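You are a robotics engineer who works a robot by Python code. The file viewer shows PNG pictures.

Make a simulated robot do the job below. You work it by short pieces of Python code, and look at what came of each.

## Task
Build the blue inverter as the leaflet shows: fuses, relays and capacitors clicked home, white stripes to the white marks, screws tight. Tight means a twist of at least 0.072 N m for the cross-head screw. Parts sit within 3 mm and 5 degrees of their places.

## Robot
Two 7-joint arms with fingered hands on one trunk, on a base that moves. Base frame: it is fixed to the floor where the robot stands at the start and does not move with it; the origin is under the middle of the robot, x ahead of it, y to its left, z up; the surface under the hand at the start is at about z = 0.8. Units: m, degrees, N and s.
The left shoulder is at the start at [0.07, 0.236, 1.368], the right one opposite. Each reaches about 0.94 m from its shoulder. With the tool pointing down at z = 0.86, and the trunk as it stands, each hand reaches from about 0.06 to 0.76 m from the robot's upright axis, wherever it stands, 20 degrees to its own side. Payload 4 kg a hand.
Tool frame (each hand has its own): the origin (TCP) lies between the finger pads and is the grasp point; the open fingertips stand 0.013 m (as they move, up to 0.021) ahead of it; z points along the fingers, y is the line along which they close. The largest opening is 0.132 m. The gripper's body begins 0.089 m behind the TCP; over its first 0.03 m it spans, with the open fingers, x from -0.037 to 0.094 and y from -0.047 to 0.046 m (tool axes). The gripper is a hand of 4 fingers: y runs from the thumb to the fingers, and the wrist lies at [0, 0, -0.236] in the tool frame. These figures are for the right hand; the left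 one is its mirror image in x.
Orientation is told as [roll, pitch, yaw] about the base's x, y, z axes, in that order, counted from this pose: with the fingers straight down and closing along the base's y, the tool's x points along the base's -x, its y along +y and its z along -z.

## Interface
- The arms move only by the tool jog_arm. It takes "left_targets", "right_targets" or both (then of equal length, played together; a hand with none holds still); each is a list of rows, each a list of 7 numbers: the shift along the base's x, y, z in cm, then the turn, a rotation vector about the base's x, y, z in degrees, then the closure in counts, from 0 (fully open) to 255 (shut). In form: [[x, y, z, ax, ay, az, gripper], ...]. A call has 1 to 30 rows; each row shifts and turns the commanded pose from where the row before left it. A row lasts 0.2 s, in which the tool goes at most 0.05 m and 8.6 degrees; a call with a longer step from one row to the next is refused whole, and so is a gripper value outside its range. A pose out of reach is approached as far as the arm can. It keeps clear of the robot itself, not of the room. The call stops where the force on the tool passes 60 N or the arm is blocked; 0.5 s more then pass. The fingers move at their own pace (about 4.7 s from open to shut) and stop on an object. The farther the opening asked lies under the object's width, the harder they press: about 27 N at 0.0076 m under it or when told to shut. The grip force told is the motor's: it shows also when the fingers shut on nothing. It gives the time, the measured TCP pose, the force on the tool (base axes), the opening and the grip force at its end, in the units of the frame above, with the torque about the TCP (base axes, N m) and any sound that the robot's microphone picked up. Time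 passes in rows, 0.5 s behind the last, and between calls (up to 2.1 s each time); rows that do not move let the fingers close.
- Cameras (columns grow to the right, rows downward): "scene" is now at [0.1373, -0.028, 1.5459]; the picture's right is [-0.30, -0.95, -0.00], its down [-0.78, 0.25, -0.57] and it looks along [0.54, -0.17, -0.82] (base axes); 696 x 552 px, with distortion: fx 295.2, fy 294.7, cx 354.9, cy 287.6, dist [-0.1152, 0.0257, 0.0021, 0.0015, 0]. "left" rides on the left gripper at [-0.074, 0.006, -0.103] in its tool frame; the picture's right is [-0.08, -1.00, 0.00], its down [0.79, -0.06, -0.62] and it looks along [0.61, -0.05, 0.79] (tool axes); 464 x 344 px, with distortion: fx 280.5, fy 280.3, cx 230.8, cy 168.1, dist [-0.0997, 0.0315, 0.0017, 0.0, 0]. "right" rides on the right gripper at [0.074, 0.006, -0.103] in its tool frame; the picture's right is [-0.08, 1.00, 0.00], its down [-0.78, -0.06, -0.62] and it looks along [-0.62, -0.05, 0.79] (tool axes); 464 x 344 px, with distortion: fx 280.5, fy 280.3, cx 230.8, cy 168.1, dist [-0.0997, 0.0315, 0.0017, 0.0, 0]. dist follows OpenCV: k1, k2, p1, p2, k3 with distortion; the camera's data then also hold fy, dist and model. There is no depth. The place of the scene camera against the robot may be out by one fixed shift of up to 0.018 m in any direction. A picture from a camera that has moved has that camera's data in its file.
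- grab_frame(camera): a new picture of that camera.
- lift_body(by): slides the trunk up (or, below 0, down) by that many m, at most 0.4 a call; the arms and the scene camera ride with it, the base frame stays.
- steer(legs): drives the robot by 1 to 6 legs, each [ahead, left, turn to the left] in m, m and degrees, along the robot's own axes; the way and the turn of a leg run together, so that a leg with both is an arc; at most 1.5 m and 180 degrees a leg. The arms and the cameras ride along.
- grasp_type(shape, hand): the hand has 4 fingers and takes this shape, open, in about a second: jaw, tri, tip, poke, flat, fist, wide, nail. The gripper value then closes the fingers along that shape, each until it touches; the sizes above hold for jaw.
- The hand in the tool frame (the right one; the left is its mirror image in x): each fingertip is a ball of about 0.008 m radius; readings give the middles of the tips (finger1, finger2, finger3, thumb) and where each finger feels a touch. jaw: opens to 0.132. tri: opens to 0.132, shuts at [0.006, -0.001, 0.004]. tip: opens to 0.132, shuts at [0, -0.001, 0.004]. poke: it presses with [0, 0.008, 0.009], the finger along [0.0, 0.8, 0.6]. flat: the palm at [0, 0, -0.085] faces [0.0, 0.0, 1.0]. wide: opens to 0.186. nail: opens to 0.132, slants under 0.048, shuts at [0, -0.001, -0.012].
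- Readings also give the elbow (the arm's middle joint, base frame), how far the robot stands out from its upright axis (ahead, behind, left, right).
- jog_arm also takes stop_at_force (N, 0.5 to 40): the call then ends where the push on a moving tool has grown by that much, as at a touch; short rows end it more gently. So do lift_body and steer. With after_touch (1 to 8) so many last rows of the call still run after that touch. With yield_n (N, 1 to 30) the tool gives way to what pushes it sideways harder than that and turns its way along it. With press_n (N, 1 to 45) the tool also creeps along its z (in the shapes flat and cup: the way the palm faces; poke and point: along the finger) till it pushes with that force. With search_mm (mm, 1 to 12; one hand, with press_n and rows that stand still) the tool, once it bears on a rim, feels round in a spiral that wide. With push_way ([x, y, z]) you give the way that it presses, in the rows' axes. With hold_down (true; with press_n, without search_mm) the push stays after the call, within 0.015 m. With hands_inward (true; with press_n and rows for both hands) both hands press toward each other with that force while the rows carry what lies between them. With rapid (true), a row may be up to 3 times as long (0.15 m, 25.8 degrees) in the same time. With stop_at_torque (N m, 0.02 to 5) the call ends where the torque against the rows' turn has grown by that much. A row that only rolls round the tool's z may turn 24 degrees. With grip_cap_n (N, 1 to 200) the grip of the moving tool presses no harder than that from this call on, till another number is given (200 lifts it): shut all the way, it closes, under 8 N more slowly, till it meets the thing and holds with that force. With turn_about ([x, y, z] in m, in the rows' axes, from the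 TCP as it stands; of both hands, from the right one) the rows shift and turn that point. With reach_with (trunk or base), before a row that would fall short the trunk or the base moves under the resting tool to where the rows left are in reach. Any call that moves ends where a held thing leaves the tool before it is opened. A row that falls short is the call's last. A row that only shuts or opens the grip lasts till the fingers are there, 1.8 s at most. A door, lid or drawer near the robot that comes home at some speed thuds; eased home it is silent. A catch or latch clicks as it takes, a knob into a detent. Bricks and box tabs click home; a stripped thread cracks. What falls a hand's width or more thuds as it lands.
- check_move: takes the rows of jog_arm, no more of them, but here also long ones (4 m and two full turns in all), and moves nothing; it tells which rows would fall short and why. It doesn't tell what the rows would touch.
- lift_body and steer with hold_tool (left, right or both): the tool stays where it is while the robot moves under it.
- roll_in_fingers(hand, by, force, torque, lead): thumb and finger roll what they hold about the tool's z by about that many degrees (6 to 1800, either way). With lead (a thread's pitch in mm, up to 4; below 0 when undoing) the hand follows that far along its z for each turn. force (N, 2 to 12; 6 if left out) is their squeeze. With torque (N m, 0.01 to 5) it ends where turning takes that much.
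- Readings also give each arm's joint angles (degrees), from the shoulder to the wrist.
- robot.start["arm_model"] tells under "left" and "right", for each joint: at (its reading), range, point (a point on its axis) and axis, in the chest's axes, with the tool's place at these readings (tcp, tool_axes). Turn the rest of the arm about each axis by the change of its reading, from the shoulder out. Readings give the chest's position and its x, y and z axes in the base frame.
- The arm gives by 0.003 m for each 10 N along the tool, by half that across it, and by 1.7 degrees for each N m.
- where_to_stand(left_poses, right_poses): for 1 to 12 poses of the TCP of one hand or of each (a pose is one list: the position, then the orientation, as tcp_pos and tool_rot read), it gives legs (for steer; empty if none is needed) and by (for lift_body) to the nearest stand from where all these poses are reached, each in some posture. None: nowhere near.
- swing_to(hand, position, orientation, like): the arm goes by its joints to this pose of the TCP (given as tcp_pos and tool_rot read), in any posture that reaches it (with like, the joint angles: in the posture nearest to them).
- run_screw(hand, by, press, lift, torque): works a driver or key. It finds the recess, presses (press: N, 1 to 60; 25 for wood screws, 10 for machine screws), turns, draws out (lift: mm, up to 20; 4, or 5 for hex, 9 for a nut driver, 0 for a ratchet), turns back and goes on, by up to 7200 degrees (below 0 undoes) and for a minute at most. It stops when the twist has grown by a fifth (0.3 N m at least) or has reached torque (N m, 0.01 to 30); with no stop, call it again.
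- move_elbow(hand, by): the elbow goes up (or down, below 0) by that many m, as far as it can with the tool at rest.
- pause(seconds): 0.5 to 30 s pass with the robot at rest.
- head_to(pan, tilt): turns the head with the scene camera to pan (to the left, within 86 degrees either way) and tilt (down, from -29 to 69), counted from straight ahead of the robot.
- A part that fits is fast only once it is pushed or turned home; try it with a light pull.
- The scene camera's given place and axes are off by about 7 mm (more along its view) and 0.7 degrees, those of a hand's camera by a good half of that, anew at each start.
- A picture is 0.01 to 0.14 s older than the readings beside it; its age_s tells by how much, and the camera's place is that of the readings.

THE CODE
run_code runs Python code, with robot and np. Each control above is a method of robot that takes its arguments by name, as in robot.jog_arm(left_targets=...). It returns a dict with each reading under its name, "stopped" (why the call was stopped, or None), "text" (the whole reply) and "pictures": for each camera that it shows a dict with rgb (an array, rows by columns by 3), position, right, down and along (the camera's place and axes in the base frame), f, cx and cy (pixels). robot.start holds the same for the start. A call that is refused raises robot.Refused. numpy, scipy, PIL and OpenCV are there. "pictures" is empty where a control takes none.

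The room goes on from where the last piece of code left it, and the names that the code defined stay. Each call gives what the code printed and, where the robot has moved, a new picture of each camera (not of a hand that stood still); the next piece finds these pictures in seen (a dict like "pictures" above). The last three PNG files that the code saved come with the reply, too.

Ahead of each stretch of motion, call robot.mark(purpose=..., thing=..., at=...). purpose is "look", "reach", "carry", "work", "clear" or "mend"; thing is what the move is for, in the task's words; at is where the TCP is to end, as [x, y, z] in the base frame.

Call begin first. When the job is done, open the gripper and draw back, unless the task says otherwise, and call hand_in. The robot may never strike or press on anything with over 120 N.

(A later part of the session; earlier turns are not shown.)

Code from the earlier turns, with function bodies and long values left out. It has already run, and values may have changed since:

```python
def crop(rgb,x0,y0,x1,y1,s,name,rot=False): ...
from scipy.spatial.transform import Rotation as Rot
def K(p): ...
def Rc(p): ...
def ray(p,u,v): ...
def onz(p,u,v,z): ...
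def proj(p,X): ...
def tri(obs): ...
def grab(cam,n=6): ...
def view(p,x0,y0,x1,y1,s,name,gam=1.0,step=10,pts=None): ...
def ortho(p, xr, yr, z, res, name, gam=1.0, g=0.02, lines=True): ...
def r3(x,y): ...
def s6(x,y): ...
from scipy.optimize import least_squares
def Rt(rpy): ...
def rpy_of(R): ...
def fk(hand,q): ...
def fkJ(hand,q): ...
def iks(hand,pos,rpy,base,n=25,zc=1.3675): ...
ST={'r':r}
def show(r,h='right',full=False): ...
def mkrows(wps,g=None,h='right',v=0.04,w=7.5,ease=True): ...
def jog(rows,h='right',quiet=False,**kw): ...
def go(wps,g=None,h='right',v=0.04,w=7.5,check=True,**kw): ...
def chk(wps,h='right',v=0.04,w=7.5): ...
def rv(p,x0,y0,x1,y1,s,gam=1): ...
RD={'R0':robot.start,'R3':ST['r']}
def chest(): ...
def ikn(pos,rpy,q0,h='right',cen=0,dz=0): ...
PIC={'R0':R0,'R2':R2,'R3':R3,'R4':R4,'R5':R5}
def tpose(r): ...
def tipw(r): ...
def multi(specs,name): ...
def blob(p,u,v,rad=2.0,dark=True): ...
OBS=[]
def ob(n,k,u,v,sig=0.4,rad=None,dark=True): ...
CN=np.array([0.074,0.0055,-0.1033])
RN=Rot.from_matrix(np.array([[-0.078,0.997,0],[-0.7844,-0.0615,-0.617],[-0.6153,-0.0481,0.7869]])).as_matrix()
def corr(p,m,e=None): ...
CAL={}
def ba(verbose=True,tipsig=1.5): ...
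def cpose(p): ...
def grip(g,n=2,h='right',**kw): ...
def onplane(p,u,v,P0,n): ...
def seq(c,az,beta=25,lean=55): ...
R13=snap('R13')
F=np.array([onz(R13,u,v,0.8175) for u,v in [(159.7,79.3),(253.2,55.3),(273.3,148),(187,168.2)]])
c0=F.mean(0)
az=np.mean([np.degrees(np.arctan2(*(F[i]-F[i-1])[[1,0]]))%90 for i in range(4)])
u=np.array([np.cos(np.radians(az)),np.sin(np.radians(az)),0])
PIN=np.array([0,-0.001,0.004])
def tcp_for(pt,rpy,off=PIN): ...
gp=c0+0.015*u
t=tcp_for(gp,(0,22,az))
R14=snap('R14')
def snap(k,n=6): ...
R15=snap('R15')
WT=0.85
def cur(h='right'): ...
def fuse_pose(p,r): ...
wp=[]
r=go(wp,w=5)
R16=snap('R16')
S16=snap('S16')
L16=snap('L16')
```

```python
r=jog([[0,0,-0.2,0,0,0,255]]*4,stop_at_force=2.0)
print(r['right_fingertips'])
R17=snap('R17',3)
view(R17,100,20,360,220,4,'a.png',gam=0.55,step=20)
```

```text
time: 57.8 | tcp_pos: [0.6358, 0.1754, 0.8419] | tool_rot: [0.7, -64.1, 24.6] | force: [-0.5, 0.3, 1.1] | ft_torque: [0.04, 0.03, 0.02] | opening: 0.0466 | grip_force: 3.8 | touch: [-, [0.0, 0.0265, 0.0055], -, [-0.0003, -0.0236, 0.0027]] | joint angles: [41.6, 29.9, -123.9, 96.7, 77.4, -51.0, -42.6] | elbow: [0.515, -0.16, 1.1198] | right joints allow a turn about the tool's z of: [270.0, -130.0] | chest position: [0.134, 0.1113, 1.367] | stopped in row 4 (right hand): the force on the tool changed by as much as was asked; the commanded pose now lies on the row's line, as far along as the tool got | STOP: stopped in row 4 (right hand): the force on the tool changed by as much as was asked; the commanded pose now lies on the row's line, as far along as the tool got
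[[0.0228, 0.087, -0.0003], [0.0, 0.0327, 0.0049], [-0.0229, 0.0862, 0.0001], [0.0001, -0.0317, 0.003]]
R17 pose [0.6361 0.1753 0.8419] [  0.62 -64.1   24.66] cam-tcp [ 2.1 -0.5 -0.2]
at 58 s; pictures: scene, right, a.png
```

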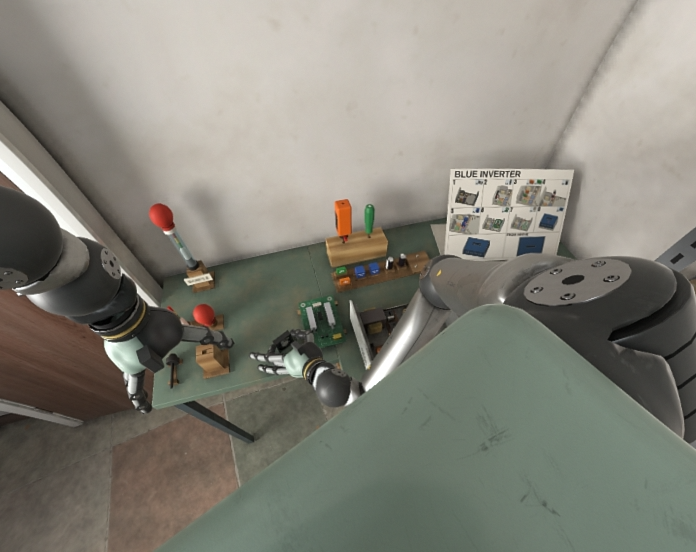

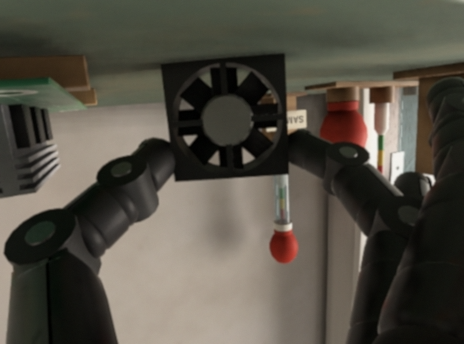

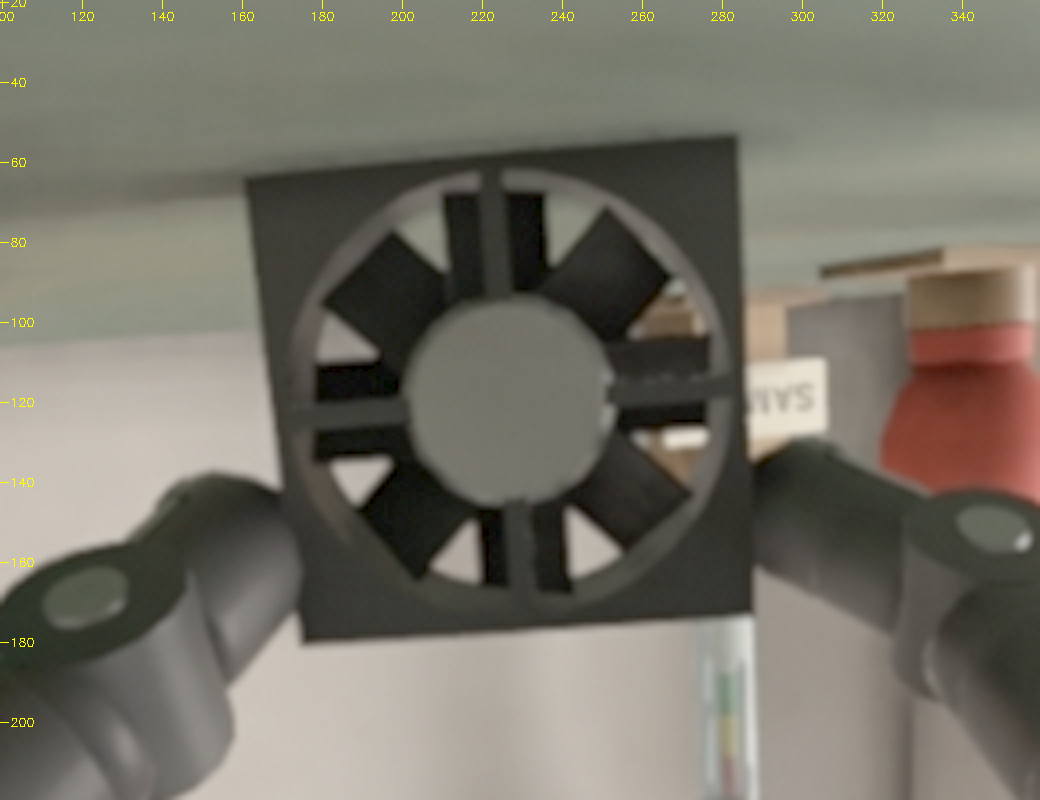

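```python
p,R=cur();pt=p+R@PIN
r=grip(132,1,quiet=True)
R18=snap('R18',4)
o=(0,-25,24.7)
r=go([(tcp_for(pt+[0,0,0.003],o),o)],w=6)
R19=snap('R19')
multi([(R18,145,40,300,195,4,0.55),(R19,145,55,300,195,5,0.55)],'a.png')
```

```text
R18 pose [0.6367 0.1735 0.8427] [  0.62 -64.06  24.67] cam-tcp [ 0.8  1.4 -1.4]
time: 62.2 | tcp_pos: [0.6373, 0.1792, 0.8469] | tool_rot: [-0.4, -24.7, 25.0] | force: [-0.6, -0.2, 1.0] | ft_torque: [-0.01, -0.01, -0.01] | opening: 0.0629 | grip_force: 0.0 | joint angles: [15.7, 25.7, -39.2, 105.1, -56.2, -72.4, 5.0] | elbow: [0.4245, -0.1717, 1.0647] | right joints allow a turn about the tool's z of: [260.0, -250.0] | chest position: [0.1342, 0.1114, 1.3674] | STOP: None
R19 pose [0.6374 0.179  0.8468] [ -0.39 -24.76  24.94] cam-tcp [ 0.4 -1.4 -0.9]
at 62 s; pictures: scene, right, a.png
```

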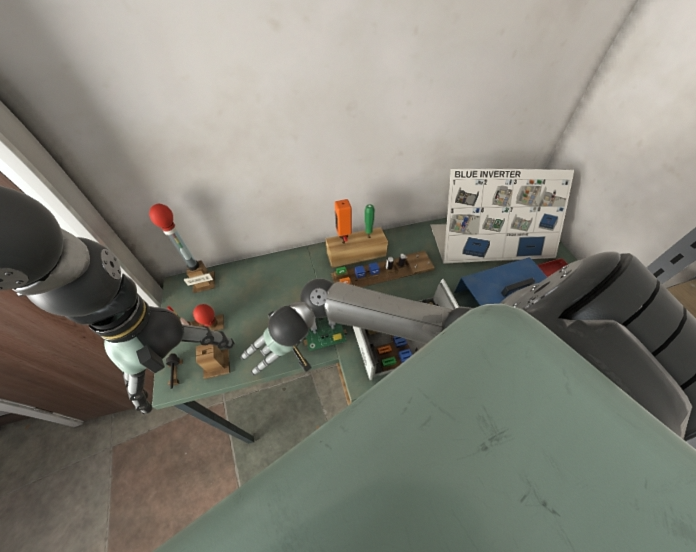

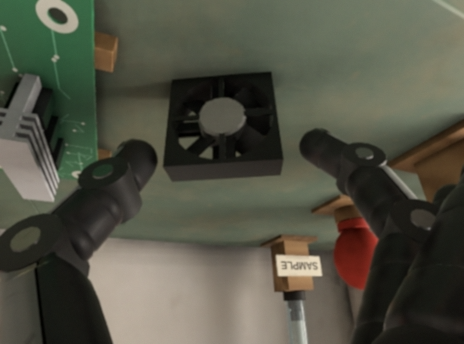

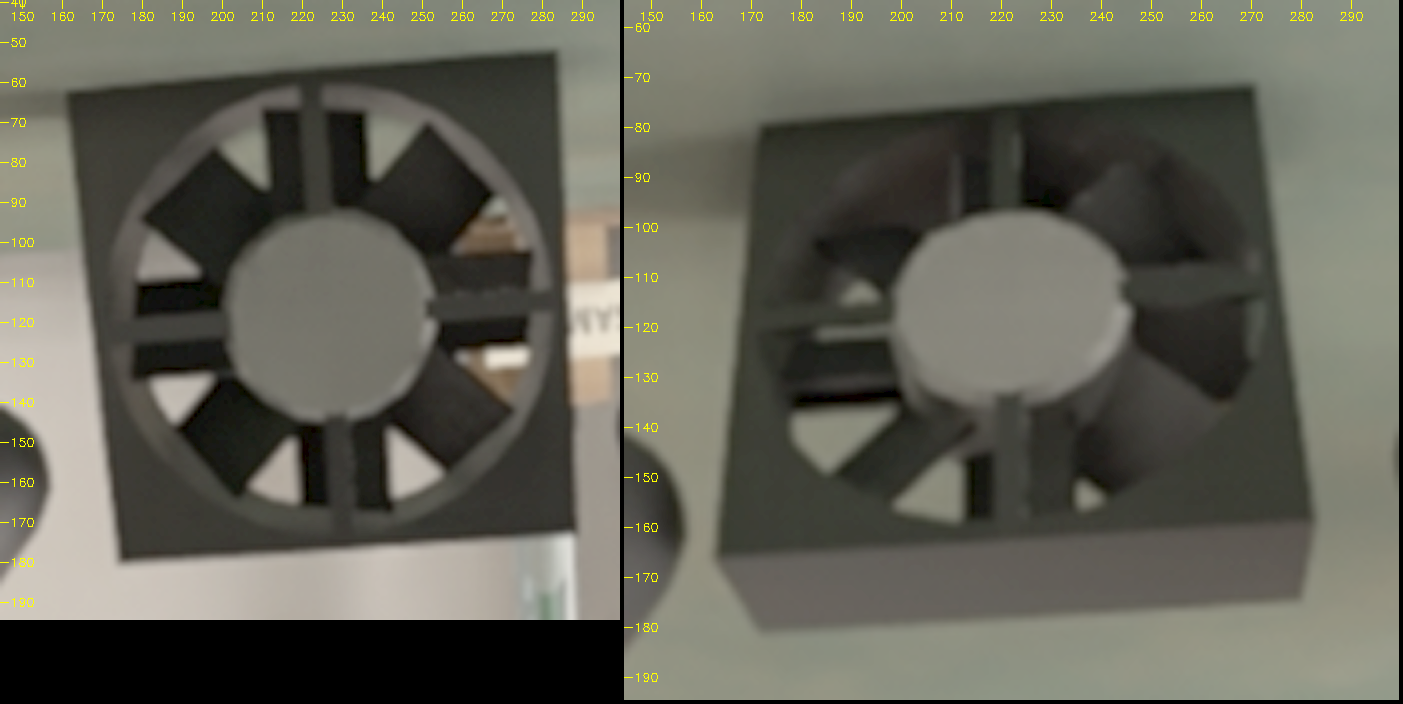

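```python
for n,u_,v_ in [('g1',160.8,62.3),('g2',284,51.8),('g3',174.2,180.4),('g4',288.6,172.2)]: ob(n,'R18',u_,v_,0.4)
for n,u_,v_ in [('g1',171.7,79.6),('g2',270.8,71.2),('g3',162.7,166),('g4',282.7,158.3),('g5',171.6,181.2),('g6',280,174.2)]: ob(n,'R19',u_,v_,0.4)
ob('bNL','R19',57.5,14.5,0.6,6);print(OBS[-1])
ob('bFL','R9',422,87,0.6,4);print(OBS[-1])
ob('bFL','R10',343.5,21,0.6,5);print(OBS[-1])
ob('bFL','R11',70.5,132,0.6,4);print(OBS[-1])
ba()
X=CAL['X']
for n in X: print(n,X[n],CAL['sd'][n].round(1))
print([np.linalg.norm(X[a]-X[b]).round(4) for a,b in [('g1','g2'),('g3','g4'),('g1','g3'),('g2','g4'),('f1','f2'),('f3','f4'),('f1','f3'),('f3','f5')]])
TC=CAL['tool']
def pnp(obj,uv,cam,x0):
    obj=np.array(obj,float)
    s=least_squares(lambda x:(proj(cam,obj@Rot.from_euler('xyz',x[3:],degrees=True).as_matrix().T+x[:3])-np.array(uv)).ravel(),np.array(x0,float),x_scale=[.001]*3+[1]*3)
    return s.x,s.fun.std().round(2)
FO=lambda a:[(-.0075,-a,-a),(-.0075,a,-a),(-.0075,-a,a),(-.0075,a,a),(.0075,-a,a),(.0075,a,a)]
uv=[(171.7,79.6),(270.8,71.2),(162.7,166),(282.7,158.3),(171.6,181.2),(280,174.2)]
for a in (0.0245,0.025): print(a,pnp(FO(a),uv,CAL['R19'],[0.64,0.18,0.828,0,0,25]))
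p,R=cur();print('pinch',p+R@PIN)
chk([((0.63,0.17,0.90),(0,-25,30)),((0.57,0.04,0.975),(0,-25,70)),((0.54,-0.045,0.97),(0,-25,88)),((0.5322,-0.045,0.89),(0,-25,88.25)),((0.5322,-0.035,0.85),None)])
```

```text
('bNL', 'R19', 55.69, 13.31, 0.6)
('bFL', 'R9', 420.19, 88.19, 0.6)
('bFL', 'R10', 341.69, 19.81, 0.6)
('bFL', 'R11', 69.19, 130.31, 0.6)
L2 [ 0. -0.  0.] [-0. -0.  0.] rms 0.0 []
R0 [ 1.3 -0.9  0.5] [-0.01 -0.02 -0.02] rms 0.19 []
R10 [0.2 0.2 0.1] [ 0.01 -0.01 -0.  ] rms 0.07 []
R11 [0.8 0.  0.3] [-0.01 -0.03  0.02] rms 0.33 []
R18 [-0.2  0.8 -0. ] [-0.    0.    0.03] rms 0.05 []
R19 [ 0.3 -0.7  0.1] [-0.02 -0.01 -0.02] rms 0.06 []
R2 [-0.2  0.  -0.1] [ 0.01  0.03 -0.  ] rms 0.15 []
R4 [ 0.1 -0.3  0. ] [-0.02 -0.02  0.  ] rms 0.19 []
R5 [ 0.2  0.3 -0.1] [ 0.02 -0.01  0.  ] rms 0.21 []
R6 [-0.1 -0.4 -0.1] [-0.02  0.01 -0.01] rms 0.09 []
R8 [-0.2  0.1 -0.1] [0.01 0.03 0.  ] rms 0.08 []
R9 [-1.5 -0.  -0. ] [-0.    0.03  0.03] rms 0.56 []
S0 [ 0.7 -0.3  1.2] [-0.01 -0.04 -0.01] rms 0.55 [('stFL', array([-0., -1.])), ('bFR', array([ 0.2, -0.9]))]
S3 [-0.1  0.  -0.1] [0.01 0.04 0.01] rms 0.21 []
tips [-1.3 -0.1  0.3 -0.3  0.2  1.  -0.6 -0.2 -0.8  0.1 -1.3 -0.1]
mount R [ 1.6 -0.3  6.6] [-0.32 -0.25  0.  ] sd [0.4 0.3 0.5] [0.08 0.08 0.09]  S [ 0.3 19.6 -9.5] [-1.02 -0.23  0.4 ]
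bFL [0.7511 0.1036 0.8118] [0.4 0.4 0.6]
bFR [0.7497 0.0226 0.8118] [0.6 0.5 1. ]
bNL [0.615  0.1058 0.8123] [0.4 0.4 0.6]
f1 [0.8445 0.1584 0.8017] [0.6 0.7 1.4]
f2 [0.7971 0.1715 0.8022] [0.4 0.7 1.2]
f3 [0.8446 0.1589 0.85  ] [0.7 0.7 1.2]
f4 [0.7971 0.1718 0.8503] [0.4 0.8 1.1]
f5 [0.8491 0.1735 0.8498] [0.7 0.8 1.2]
f6 [0.8011 0.1865 0.85  ] [0.4 0.9 1.1]
g1 [0.6463 0.1527 0.8008] [0.9 0.5 0.6]
g2 [0.6245 0.1978 0.8009] [0.8 0.7 0.6]
g3 [0.6458 0.1526 0.8508] [0.9 0.5 0.4]
g4 [0.6247 0.1979 0.8506] [0.7 0.6 0.4]
sc1 [ 0.7864 -0.2775  0.817 ] [1.6 0.9 2.4]
sc2 [ 0.7859 -0.3236  0.8157] [1.6 1.1 2.3]
sc3 [ 0.8253 -0.3007  0.8178] [1.8 1.  2.4]
stFL [ 0.637  -0.1744  0.8228] [0.9 0.6 2.4]
stNL [ 0.5012 -0.1707  0.825 ] [0.6 0.6 1.7]
[np.float64(0.0502), np.float64(0.0499), np.float64(0.05), np.float64(0.0497), np.float64(0.0492), np.float64(0.0492), np.float64(0.0482), np.float64(0.0153)]
0.0245 (array([ 0.6401,  0.1777,  0.8274, -0.0274, -0.4034, 25.5393]), np.float64(0.25))
0.025 (array([ 0.642 ,  0.1784,  0.8259, -0.0136, -0.4105, 25.587 ]), np.float64(0.18))
pinch [0.6393 0.1788 0.8431]
14 every row is in reach
right fingertips at the last pose, as now bent (base frame): [[0.428, -0.059, 0.851], [0.492, -0.033, 0.845], [0.432, -0.018, 0.87], [0.573, -0.037, 0.846]]
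at 62 s; pictures: scene
```

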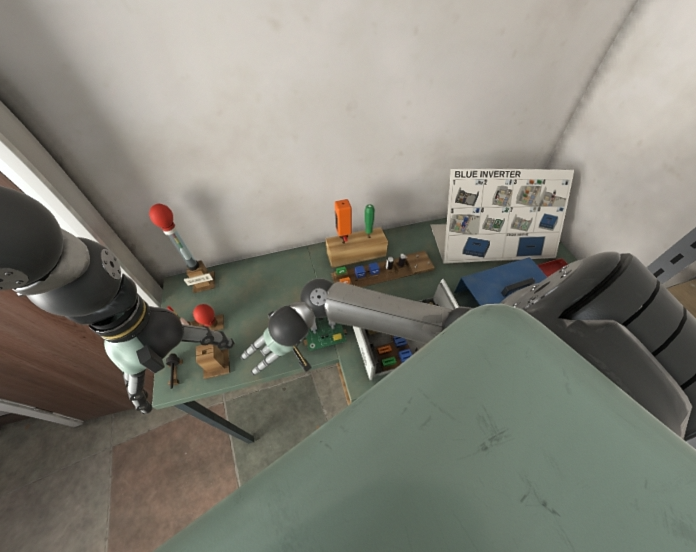

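```python
o=(0,-25,25.6)
r=go([(tcp_for((0.6418,0.1784,0.843),o),o)])
r=grip(255,2,grip_cap_n=4);print(r['right_fingertips'])
R20=snap('R20')
robot.mark(purpose="carry",thing="fan",at=[0.5325,-0.035,0.852])
wp=[((0.637,0.174,0.885),(0,-25,28)),((0.575,0.05,0.972),(0,-25,68)),((0.54,-0.04,0.97),(0,-25,86)),((0.533,-0.049,0.935),(0,-25,88.25)),((0.5315,-0.046,0.893),(0,-25,88.25))]
r=go(wp,v=0.025,w=6)
R21=snap('R21');S21=snap('S21')
multi([(R20,145,55,300,195,4,0.55),(R21,110,10,340,195,6,0.5)],'a.png')
```

```text
time: 63.6 | tcp_pos: [0.6394, 0.1779, 0.8456] | tool_rot: [0.4, -25.4, 25.4] | force: [-1.0, 0.2, 1.1] | ft_torque: [0.02, 0.01, -0.01] | opening: 0.0629 | grip_force: 0.1 | joint angles: [16.2, 27.3, -40.3, 105.4, -54.3, -70.3, 4.0] | elbow: [0.431, -0.1798, 1.0675] | right joints allow a turn about the tool's z of: [250.0, -250.0] | chest position: [0.1342, 0.1113, 1.3674] | STOP: None
time: 65.3 | tcp_pos: [0.6405, 0.176, 0.8458] | tool_rot: [0.4, -25.3, 25.4] | force: [0.3, 0.7, 1.2] | mean force: [-0.04, 0.03, -0.09] | ft_torque: [0.04, 0.0, 0.0] | opening: 0.0463 | grip_force: 3.5 | touch: [-, [0.0, 0.0246, 0.0047], -, [0.0006, -0.025, 0.0039]] | joint angles: [16.1, 27.4, -40.2, 105.5, -54.4, -70.3, 4.0] | elbow: [0.4325, -0.1814, 1.0687] | right joints allow a turn about the tool's z of: [250.0, -250.0] | chest position: [0.1342, 0.1113, 1.3674] | STOP: None
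[[0.0227, 0.0935, -0.0049], [-0.0002, 0.0307, 0.0055], [-0.0229, 0.0901, -0.0028], [0.0004, -0.0331, 0.0031]]
R20 pose [0.6404 0.176  0.8459] [  0.41 -25.29  25.39] cam-tcp [-0.3 -0.2  0.4]
time: 70.5 | tcp_pos: [0.5323, -0.0454, 0.8928] | tool_rot: [-0.3, -25.0, 88.1] | force: [0.0, -0.9, -0.7] | ft_torque: [0.01, 0.01, 0.03] | opening: 0.0464 | grip_force: 4.2 | touch: [-, [-0.0007, 0.0256, 0.0047], -, [0.0004, -0.0248, 0.003]] | joint angles: [24.2, 86.4, -66.4, 128.2, -35.5, -11.8, -42.6] | elbow: [0.4243, -0.3975, 1.3261] | right joints allow a turn about the tool's z of: [210.0, -130.0] | chest position: [0.1344, 0.1097, 1.3669] | STOP: None
R21 pose [ 0.5321 -0.0454  0.8928] [ -0.25 -24.96  88.11] cam-tcp [-1.   0.2 -0.3]
at 71 s; pictures: scene, right, a.png
```

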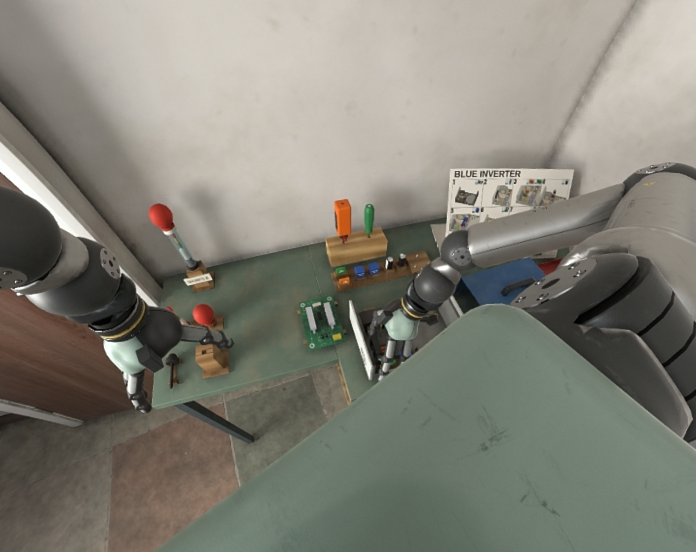

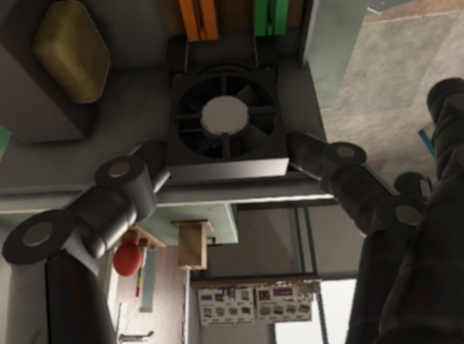

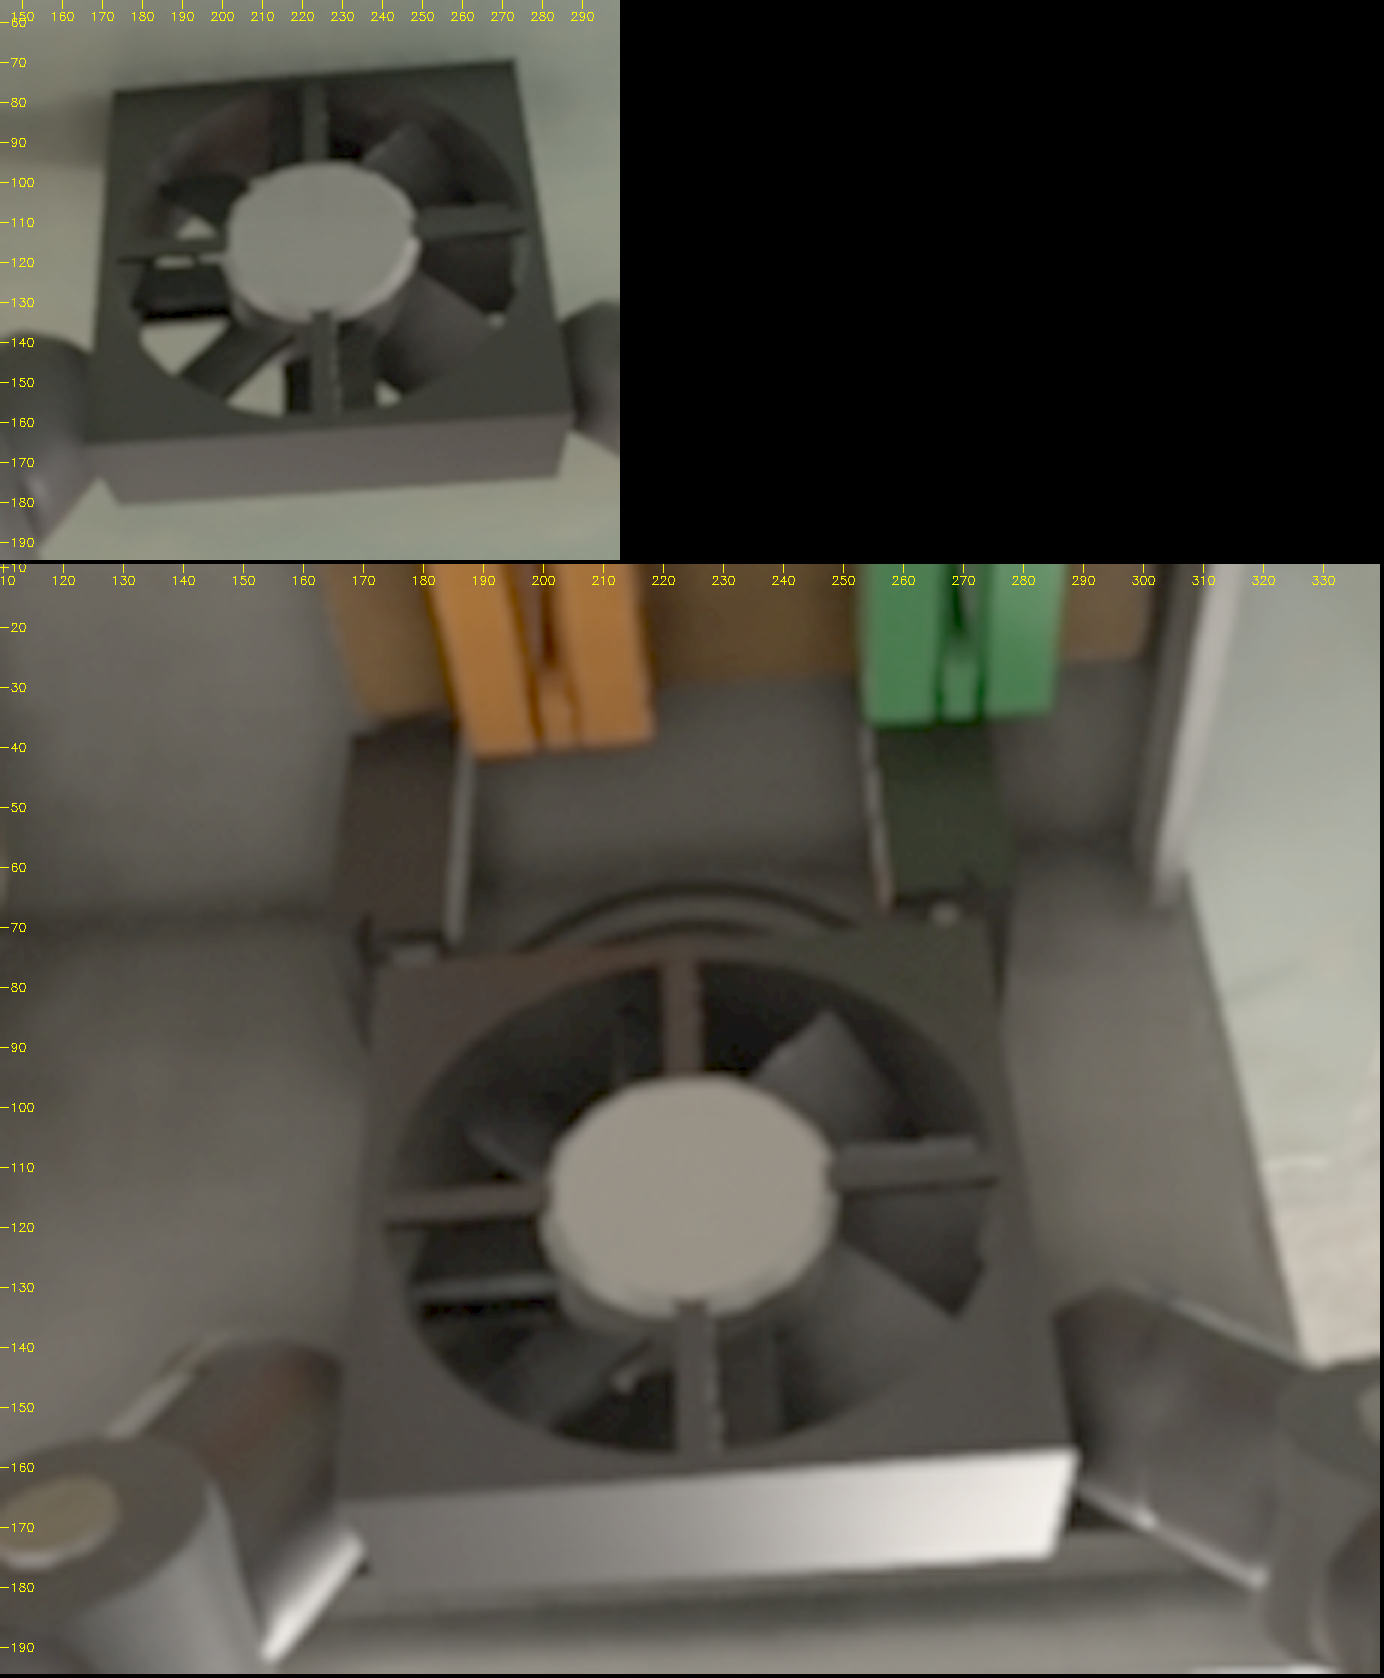

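```python
for n,a,b in [('gFi',(183.3,72),(289,153)),('gNi',(258.3,66),(328.8,145.3)),('gFb',(168.3,38),(276,140.5)),('o1',(188.3,42),(289.5,139.7)),('o2',(218.3,39),(306.3,137.3)),('gr1',(254,36.5),(323,133.8)),('gr2',(285.2,34),(339.8,131))]:
    ob(n,'R21',*a,0.6);ob(n,'R4',*b,0.5)
for n,a,b in [('o1',(376,348.2),(319,312.7)),('o2',(378,353.6),(320.5,317.3)),('gr1',(380.3,359.8),(321.5,323.3)),('gr2',(382.6,365.5),(323,328))]:
    ob(n,'S3',*a,0.6);ob(n,'S0',*b,0.7)
ob('stFL','S3',404.3,310,0.3,1.0)
ba(False);X=CAL['X'];TC=CAL['tool']
for n in ['gFi','gNi','gFb','o1','o2','gr1','gr2','stFL','stNL']: print(n,X[n],CAL['sd'][n].round(1))
uv=[(172.6,77),(273.2,68.7),(164.8,165.8),(288.8,156.8),(174,181),(285,174.6)]
C=CAL['R21'];x,e=pnp(FO(0.025),uv,C,[0.53,-0.044,0.87,0,0,88]);print('fan',x,e);FANX=x
view(C,150,25,320,105,8,'a.png',gam=0.4)
print('wall-floor',[onz(C,u_,v_,X['gFb'][2]) for u_,v_ in [(130,70),(160,67.5),(220,62),(290,57)]])
```

```text
mount R [ 1.7 -0.4  6.6] [-0.32 -0.24  0.02] sd [0.4 0.3 0.5] [0.08 0.08 0.09]  S [-2.  15.1 -9.7] [-0.84 -0.34  1.02]
gFi [ 0.5526 -0.0505  0.8434] [0.6 1.7 2. ]
gNi [ 0.515  -0.0543  0.8488] [0.6 2.4 2.7]
gFb [ 0.5622 -0.0518  0.817 ] [0.6 1.6 2.2]
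o1 [ 0.5491 -0.0571  0.8294] [0.5 1.1 1.5]
o2 [ 0.5333 -0.0577  0.8309] [0.5 1.2 1.6]
gr1 [ 0.5155 -0.0562  0.8296] [0.5 1.2 1.5]
gr2 [ 0.4997 -0.0565  0.8306] [0.6 1.2 1.6]
stFL [ 0.6371 -0.1744  0.8222] [0.8 0.6 2.2]
stNL [ 0.5013 -0.1709  0.8254] [0.6 0.6 1.7]
fan [ 0.5323 -0.0441  0.8731 -0.7496 -0.6833 87.8672] 0.3
wall-floor [array([ 0.5927, -0.0327,  0.817 ]), array([ 0.5735, -0.0317,  0.817 ]), array([ 0.5361, -0.0308,  0.817 ]), array([ 0.4935, -0.0295,  0.817 ])]
at 71 s; pictures: a.png
```

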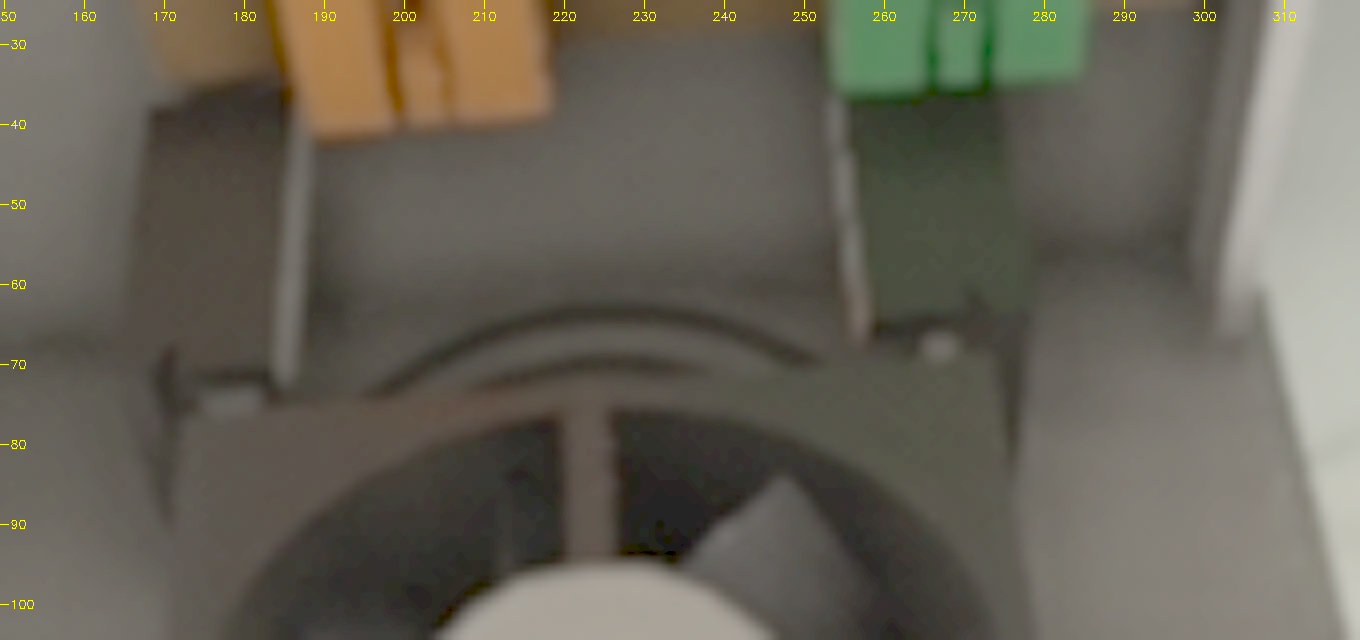

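```python
multi([(CAL['R21'],150,165,350,225,7,0.6),(CAL['R4'],265,130,400,240,6,0.5),(CAL['S0'],288,296,342,346,11,0.5)],'a.png')
ba()
```

```text
L2 [ 0. -0.  0.] [-0. -0.  0.] rms 0.0 []
R0 [ 1.5 -0.8  0.4] [-0.01 -0.01 -0.02] rms 0.24 []
R10 [0.3 0.2 0.1] [ 0.01 -0.01 -0.  ] rms 0.08 []
R11 [0.8 0.  0.3] [-0.01 -0.03  0.02] rms 0.33 []
R18 [-0.2  0.7 -0. ] [-0.    0.    0.03] rms 0.05 []
R19 [ 0.3 -0.7  0.1] [-0.02 -0.01 -0.02] rms 0.06 []
R2 [-0.2  0.  -0.1] [0.01 0.03 0.  ] rms 0.15 []
R21 [0.  0.1 0. ] [ 0.01  0.   -0.01] rms 0.28 []
R4 [ 0.  -0.3  0. ] [-0.02 -0.02  0.  ] rms 0.3 []
R5 [ 0.2  0.3 -0.1] [ 0.02 -0.01  0.  ] rms 0.21 []
R6 [-0.1 -0.4 -0.1] [-0.02  0.01 -0.01] rms 0.09 []
R8 [-0.2  0.1 -0.1] [0.01 0.03 0.01] rms 0.08 []
R9 [-1.5  0.  -0. ] [-0.    0.03  0.03] rms 0.56 []
S0 [-0.  -0.1  0.9] [-0.   -0.03 -0.04] rms 0.57 [('bFR', array([ 0.5, -1.5]))]
S3 [-0.   0.  -0.1] [-0.01  0.03  0.04] rms 0.35 []
tips [-1.3 -0.1  0.3 -0.3  0.2  1.  -0.6 -0.3 -0.8  0.1 -1.4 -0.1]
mount R [ 1.7 -0.4  6.6] [-0.32 -0.24  0.02] sd [0.4 0.3 0.5] [0.08 0.08 0.09]  S [-2.  15.1 -9.7] [-0.84 -0.34  1.02]
at 71 s; pictures: a.png
```

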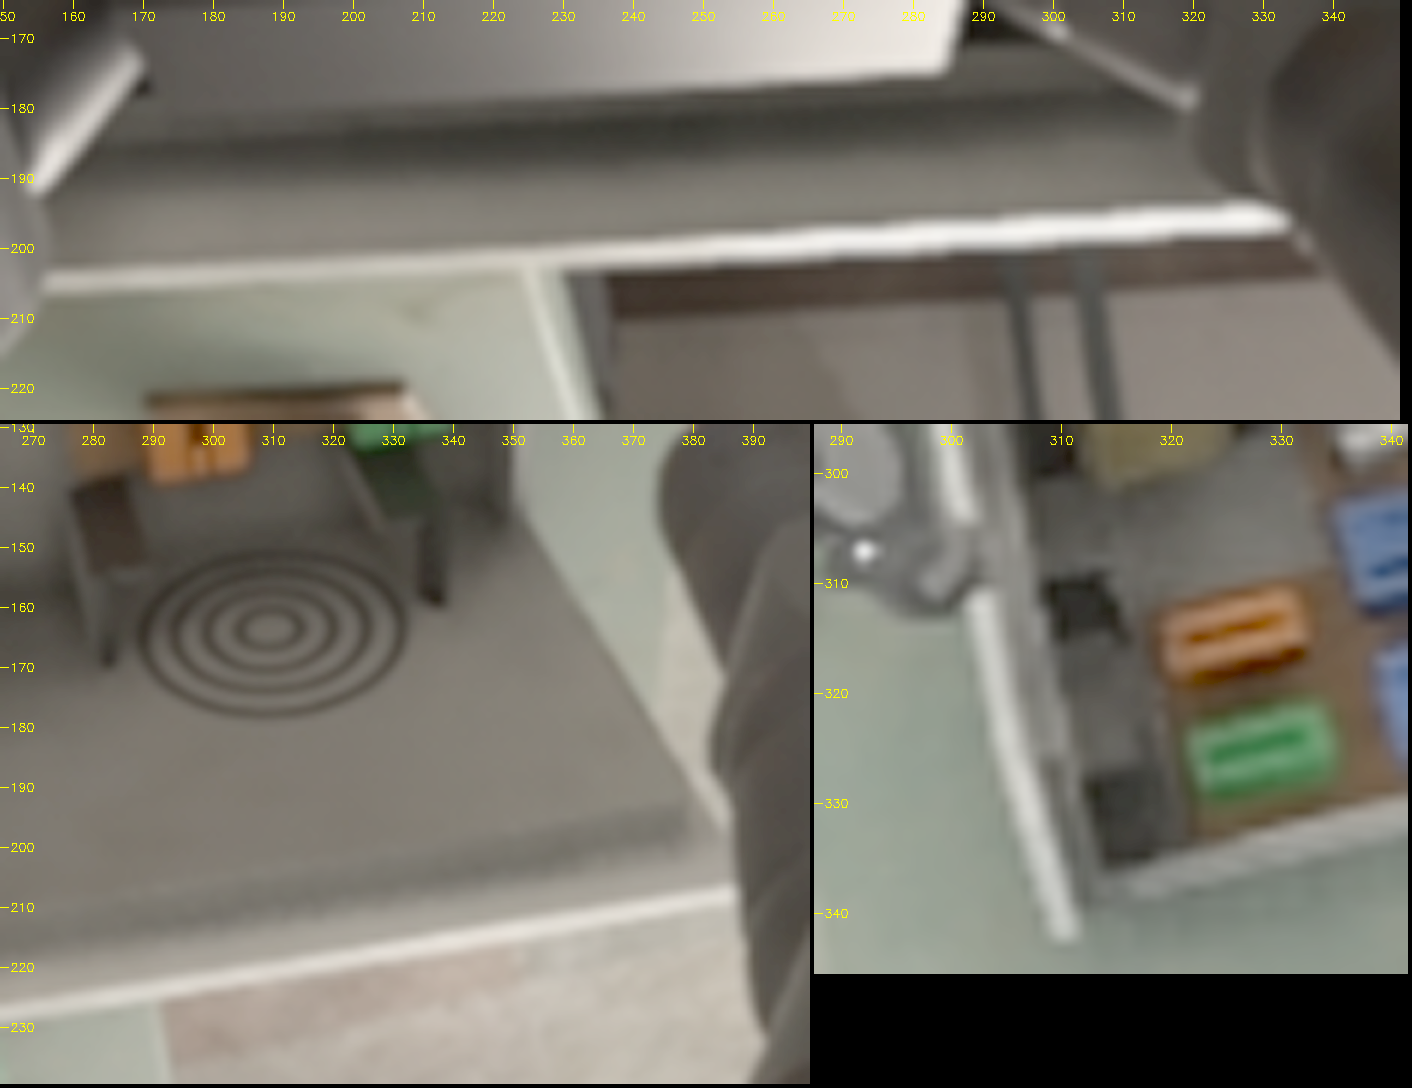

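```python
CY=np.radians(-1.65);ex=np.array([np.cos(CY),np.sin(CY),0]);ey=np.array([-ex[1],ex[0],0])
def line_tri(obs,x=0.532):
    A=[];b=[]
    for p,u_,v_ in obs:
        n=np.cross(ray(p,u_,v_),ex);n/=np.linalg.norm(n);A.append(n[1:]);b.append(n@p['position']-n[0]*x)
    return np.linalg.lstsq(np.array(A),np.array(b),rcond=None)[0]
C=CAL['R21'];C4=CAL['R4']
print('outer top',line_tri([(C,250,202.5),(C4,310,222.3)]))
print('outer plate inner top',line_tri([(C,250,199.2),(C4,310,219.3)]))
print('step back',line_tri([(C,250,187.5),(C4,310,212.5)]))
yw=line_tri([(C,250,181.3),(C4,310,205.3)]);print('inner face top',yw)
P0=np.array([0.532,yw[0],0])
print('on wall: grille',onplane(C4,309.6,163.6,P0,ey),'guide ends',onplane(C4,282.5,170,P0,ey),onplane(C4,337,160,P0,ey),'floor',onplane(C,160,67.5,P0,ey),'grille bottom',onplane(C,225,63,P0,ey),onplane(C4,310,150.8,P0,ey),'top',onplane(C4,309,178,P0,ey),'sides',onplane(C4,288.2,165,P0,ey),onplane(C4,332,162.5,P0,ey))
P1=P0-0.0205*ey
print('lips',[onplane(C,u_,v_,P1,ey) for u_,v_ in [(183.3,71),(258.3,65),(168.3,38),(165.5,62),(277.8,60)]],[onplane(C4,u_,v_,P1,ey) for u_,v_ in [(289,153),(328.8,145.3),(276,140.5)]])
```

```text
outer top [-0.0145  0.9023]
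outer plate inner top [-0.018   0.9019]
step back [-0.0213  0.8969]
inner face top [-0.0323  0.8985]
on wall: grille [ 0.5341 -0.0324  0.8424] guide ends [ 0.5622 -0.0332  0.8448] [ 0.5069 -0.0316  0.8445] floor [ 0.5727 -0.0335  0.819 ] grille bottom [ 0.5329 -0.0324  0.8201] [ 0.5288 -0.0323  0.8212] top [ 0.5395 -0.0326  0.8637] sides [ 0.5553 -0.033   0.8385] [ 0.5127 -0.0318  0.847 ]
lips [array([ 0.5516, -0.0534,  0.8462]), array([ 0.5147, -0.0524,  0.8462]), array([ 0.5615, -0.0537,  0.8195]), array([ 0.5613, -0.0537,  0.8385]), array([ 0.5049, -0.0521,  0.8436])] [array([ 0.5531, -0.0535,  0.846 ]), array([ 0.5145, -0.0524,  0.8454]), array([ 0.5623, -0.0537,  0.8202])]
at 71 s; pictures: none, as the robot has not moved
```

```python
r=jog([[0.03,0.11,0,0.15,0,0.1,255]]*4,stop_at_force=2.5)
R22=snap('R22')
view(R22,150,25,320,195,7,'a.png',gam=0.45)
```

```text
time: 71.8 | tcp_pos: [0.5312, -0.0411, 0.8934] | tool_rot: [-0.2, -25.6, 88.4] | force: [0.4, 0.1, -0.1] | ft_torque: [0.02, -0.05, -0.01] | opening: 0.0464 | grip_force: 3.5 | touch: [-, [-0.001, 0.0259, 0.0051], -, [-0.0002, -0.0246, 0.003]] | joint angles: [24.3, 85.7, -66.2, 127.9, -35.7, -11.4, -42.8] | elbow: [0.4287, -0.3988, 1.3259] | right joints allow a turn about the tool's z of: [210.0, -130.0] | chest position: [0.1344, 0.1097, 1.3669] | STOP: None
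R22 pose [ 0.5314 -0.041   0.8933] [ -0.22 -25.55  88.44] cam-tcp [ 1.4  0.6 -0.3]
at 72 s; pictures: scene, right, a.png
```

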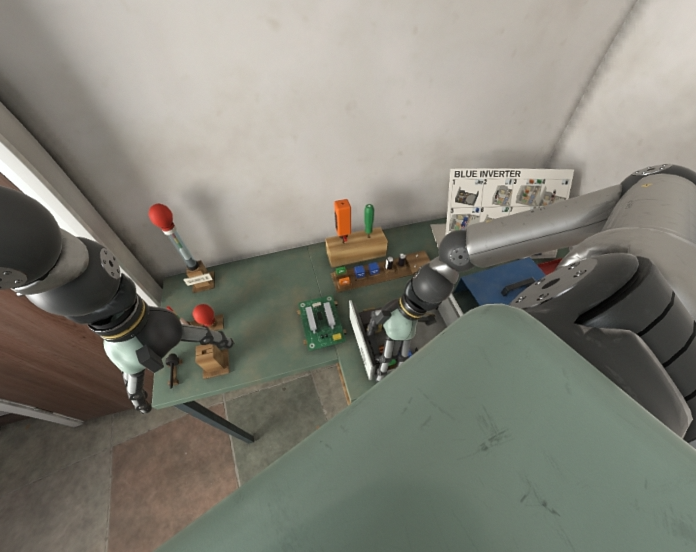

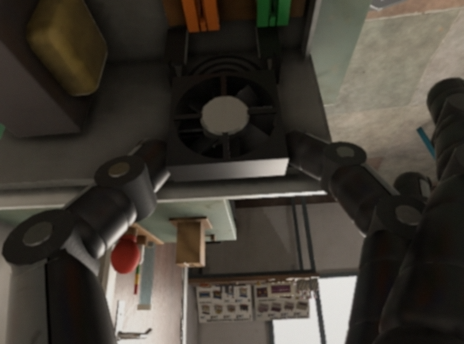

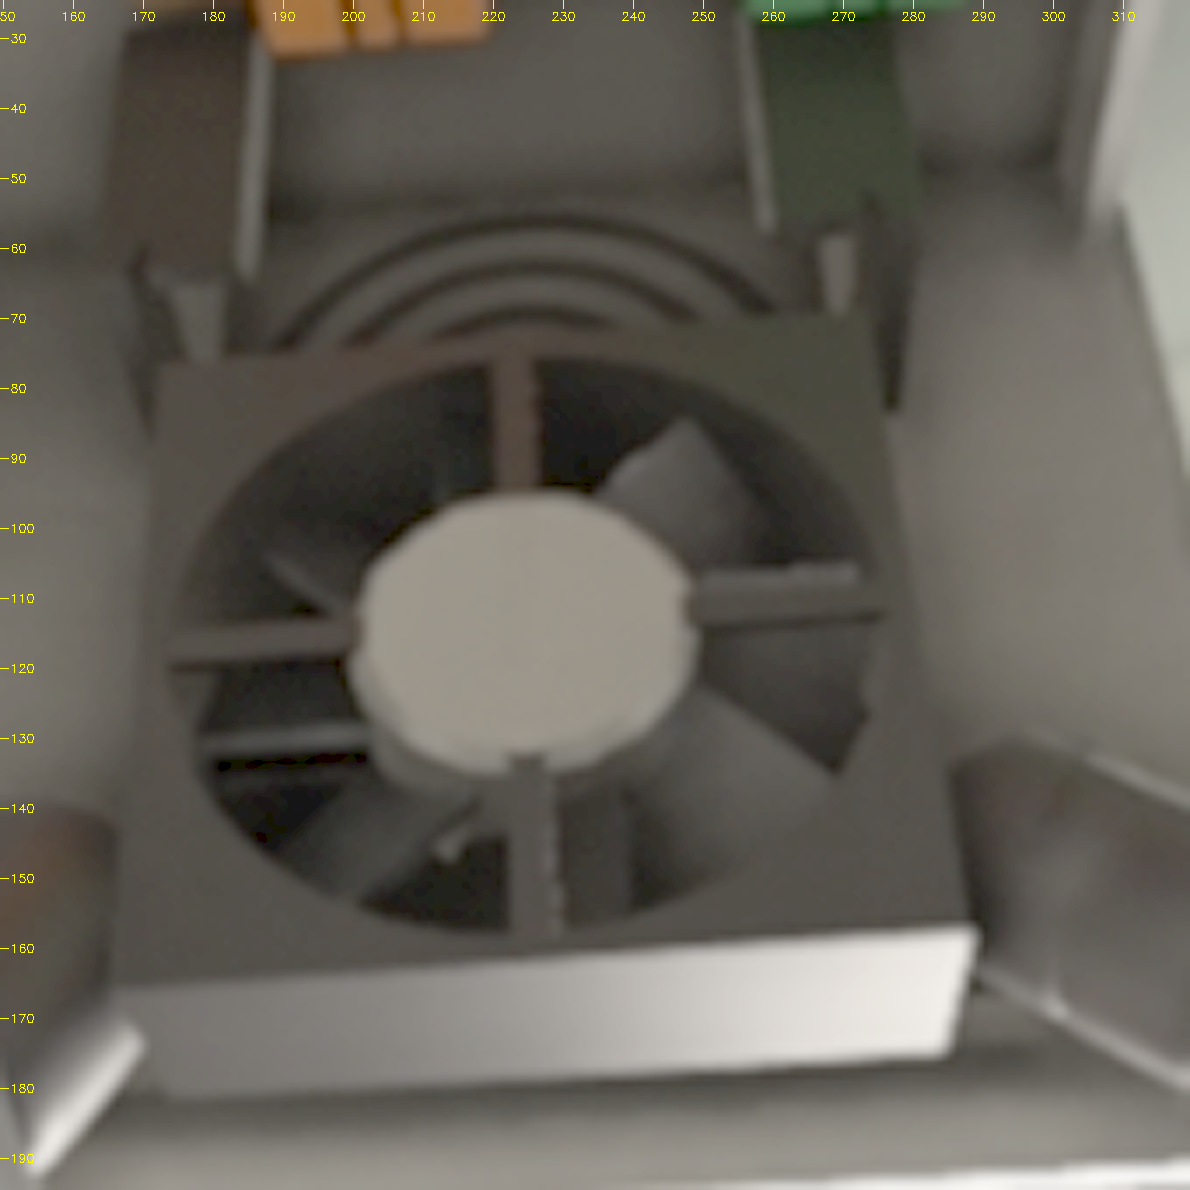

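```python
r=jog([[0.005,0.08,0,0,0,0,255]]*6,stop_at_force=1.5)
R23=snap('R23');print(r['right_fingertips'])
view(R23,150,15,320,195,7,'a.png',gam=0.45)
```

```text
time: 73.5 | tcp_pos: [0.5334, -0.0382, 0.8935] | tool_rot: [-0.2, -25.6, 88.3] | force: [0.1, 0.1, -0.1] | ft_torque: [-0.05, 0.03, 0.0] | opening: 0.0464 | grip_force: 4.1 | touch: [-, [-0.0003, 0.0248, 0.0051], -, [-0.0011, -0.0268, 0.0043]] | joint angles: [24.5, 85.4, -66.0, 127.8, -36.1, -11.7, -42.5] | elbow: [0.4257, -0.3958, 1.3203] | right joints allow a turn about the tool's z of: [210.0, -130.0] | chest position: [0.1344, 0.1097, 1.3669] | stopped in row 6 (right hand): the force on the tool changed by as much as was asked; the commanded pose now lies on the row's line, as far along as the tool got | STOP: stopped in row 6 (right hand): the force on the tool changed by as much as was asked; the commanded pose now lies on the row's line, as far along as the tool got
R23 pose [ 0.5334 -0.0382  0.8934] [ -0.27 -25.57  88.36] cam-tcp [-0.1 -0.2 -0.5]
[[0.0235, 0.0868, -0.0013], [-0.0002, 0.0307, 0.0055], [-0.0229, 0.0859, -0.0003], [0.0004, -0.0331, 0.0031]]
at 73 s; pictures: scene, a.png
```

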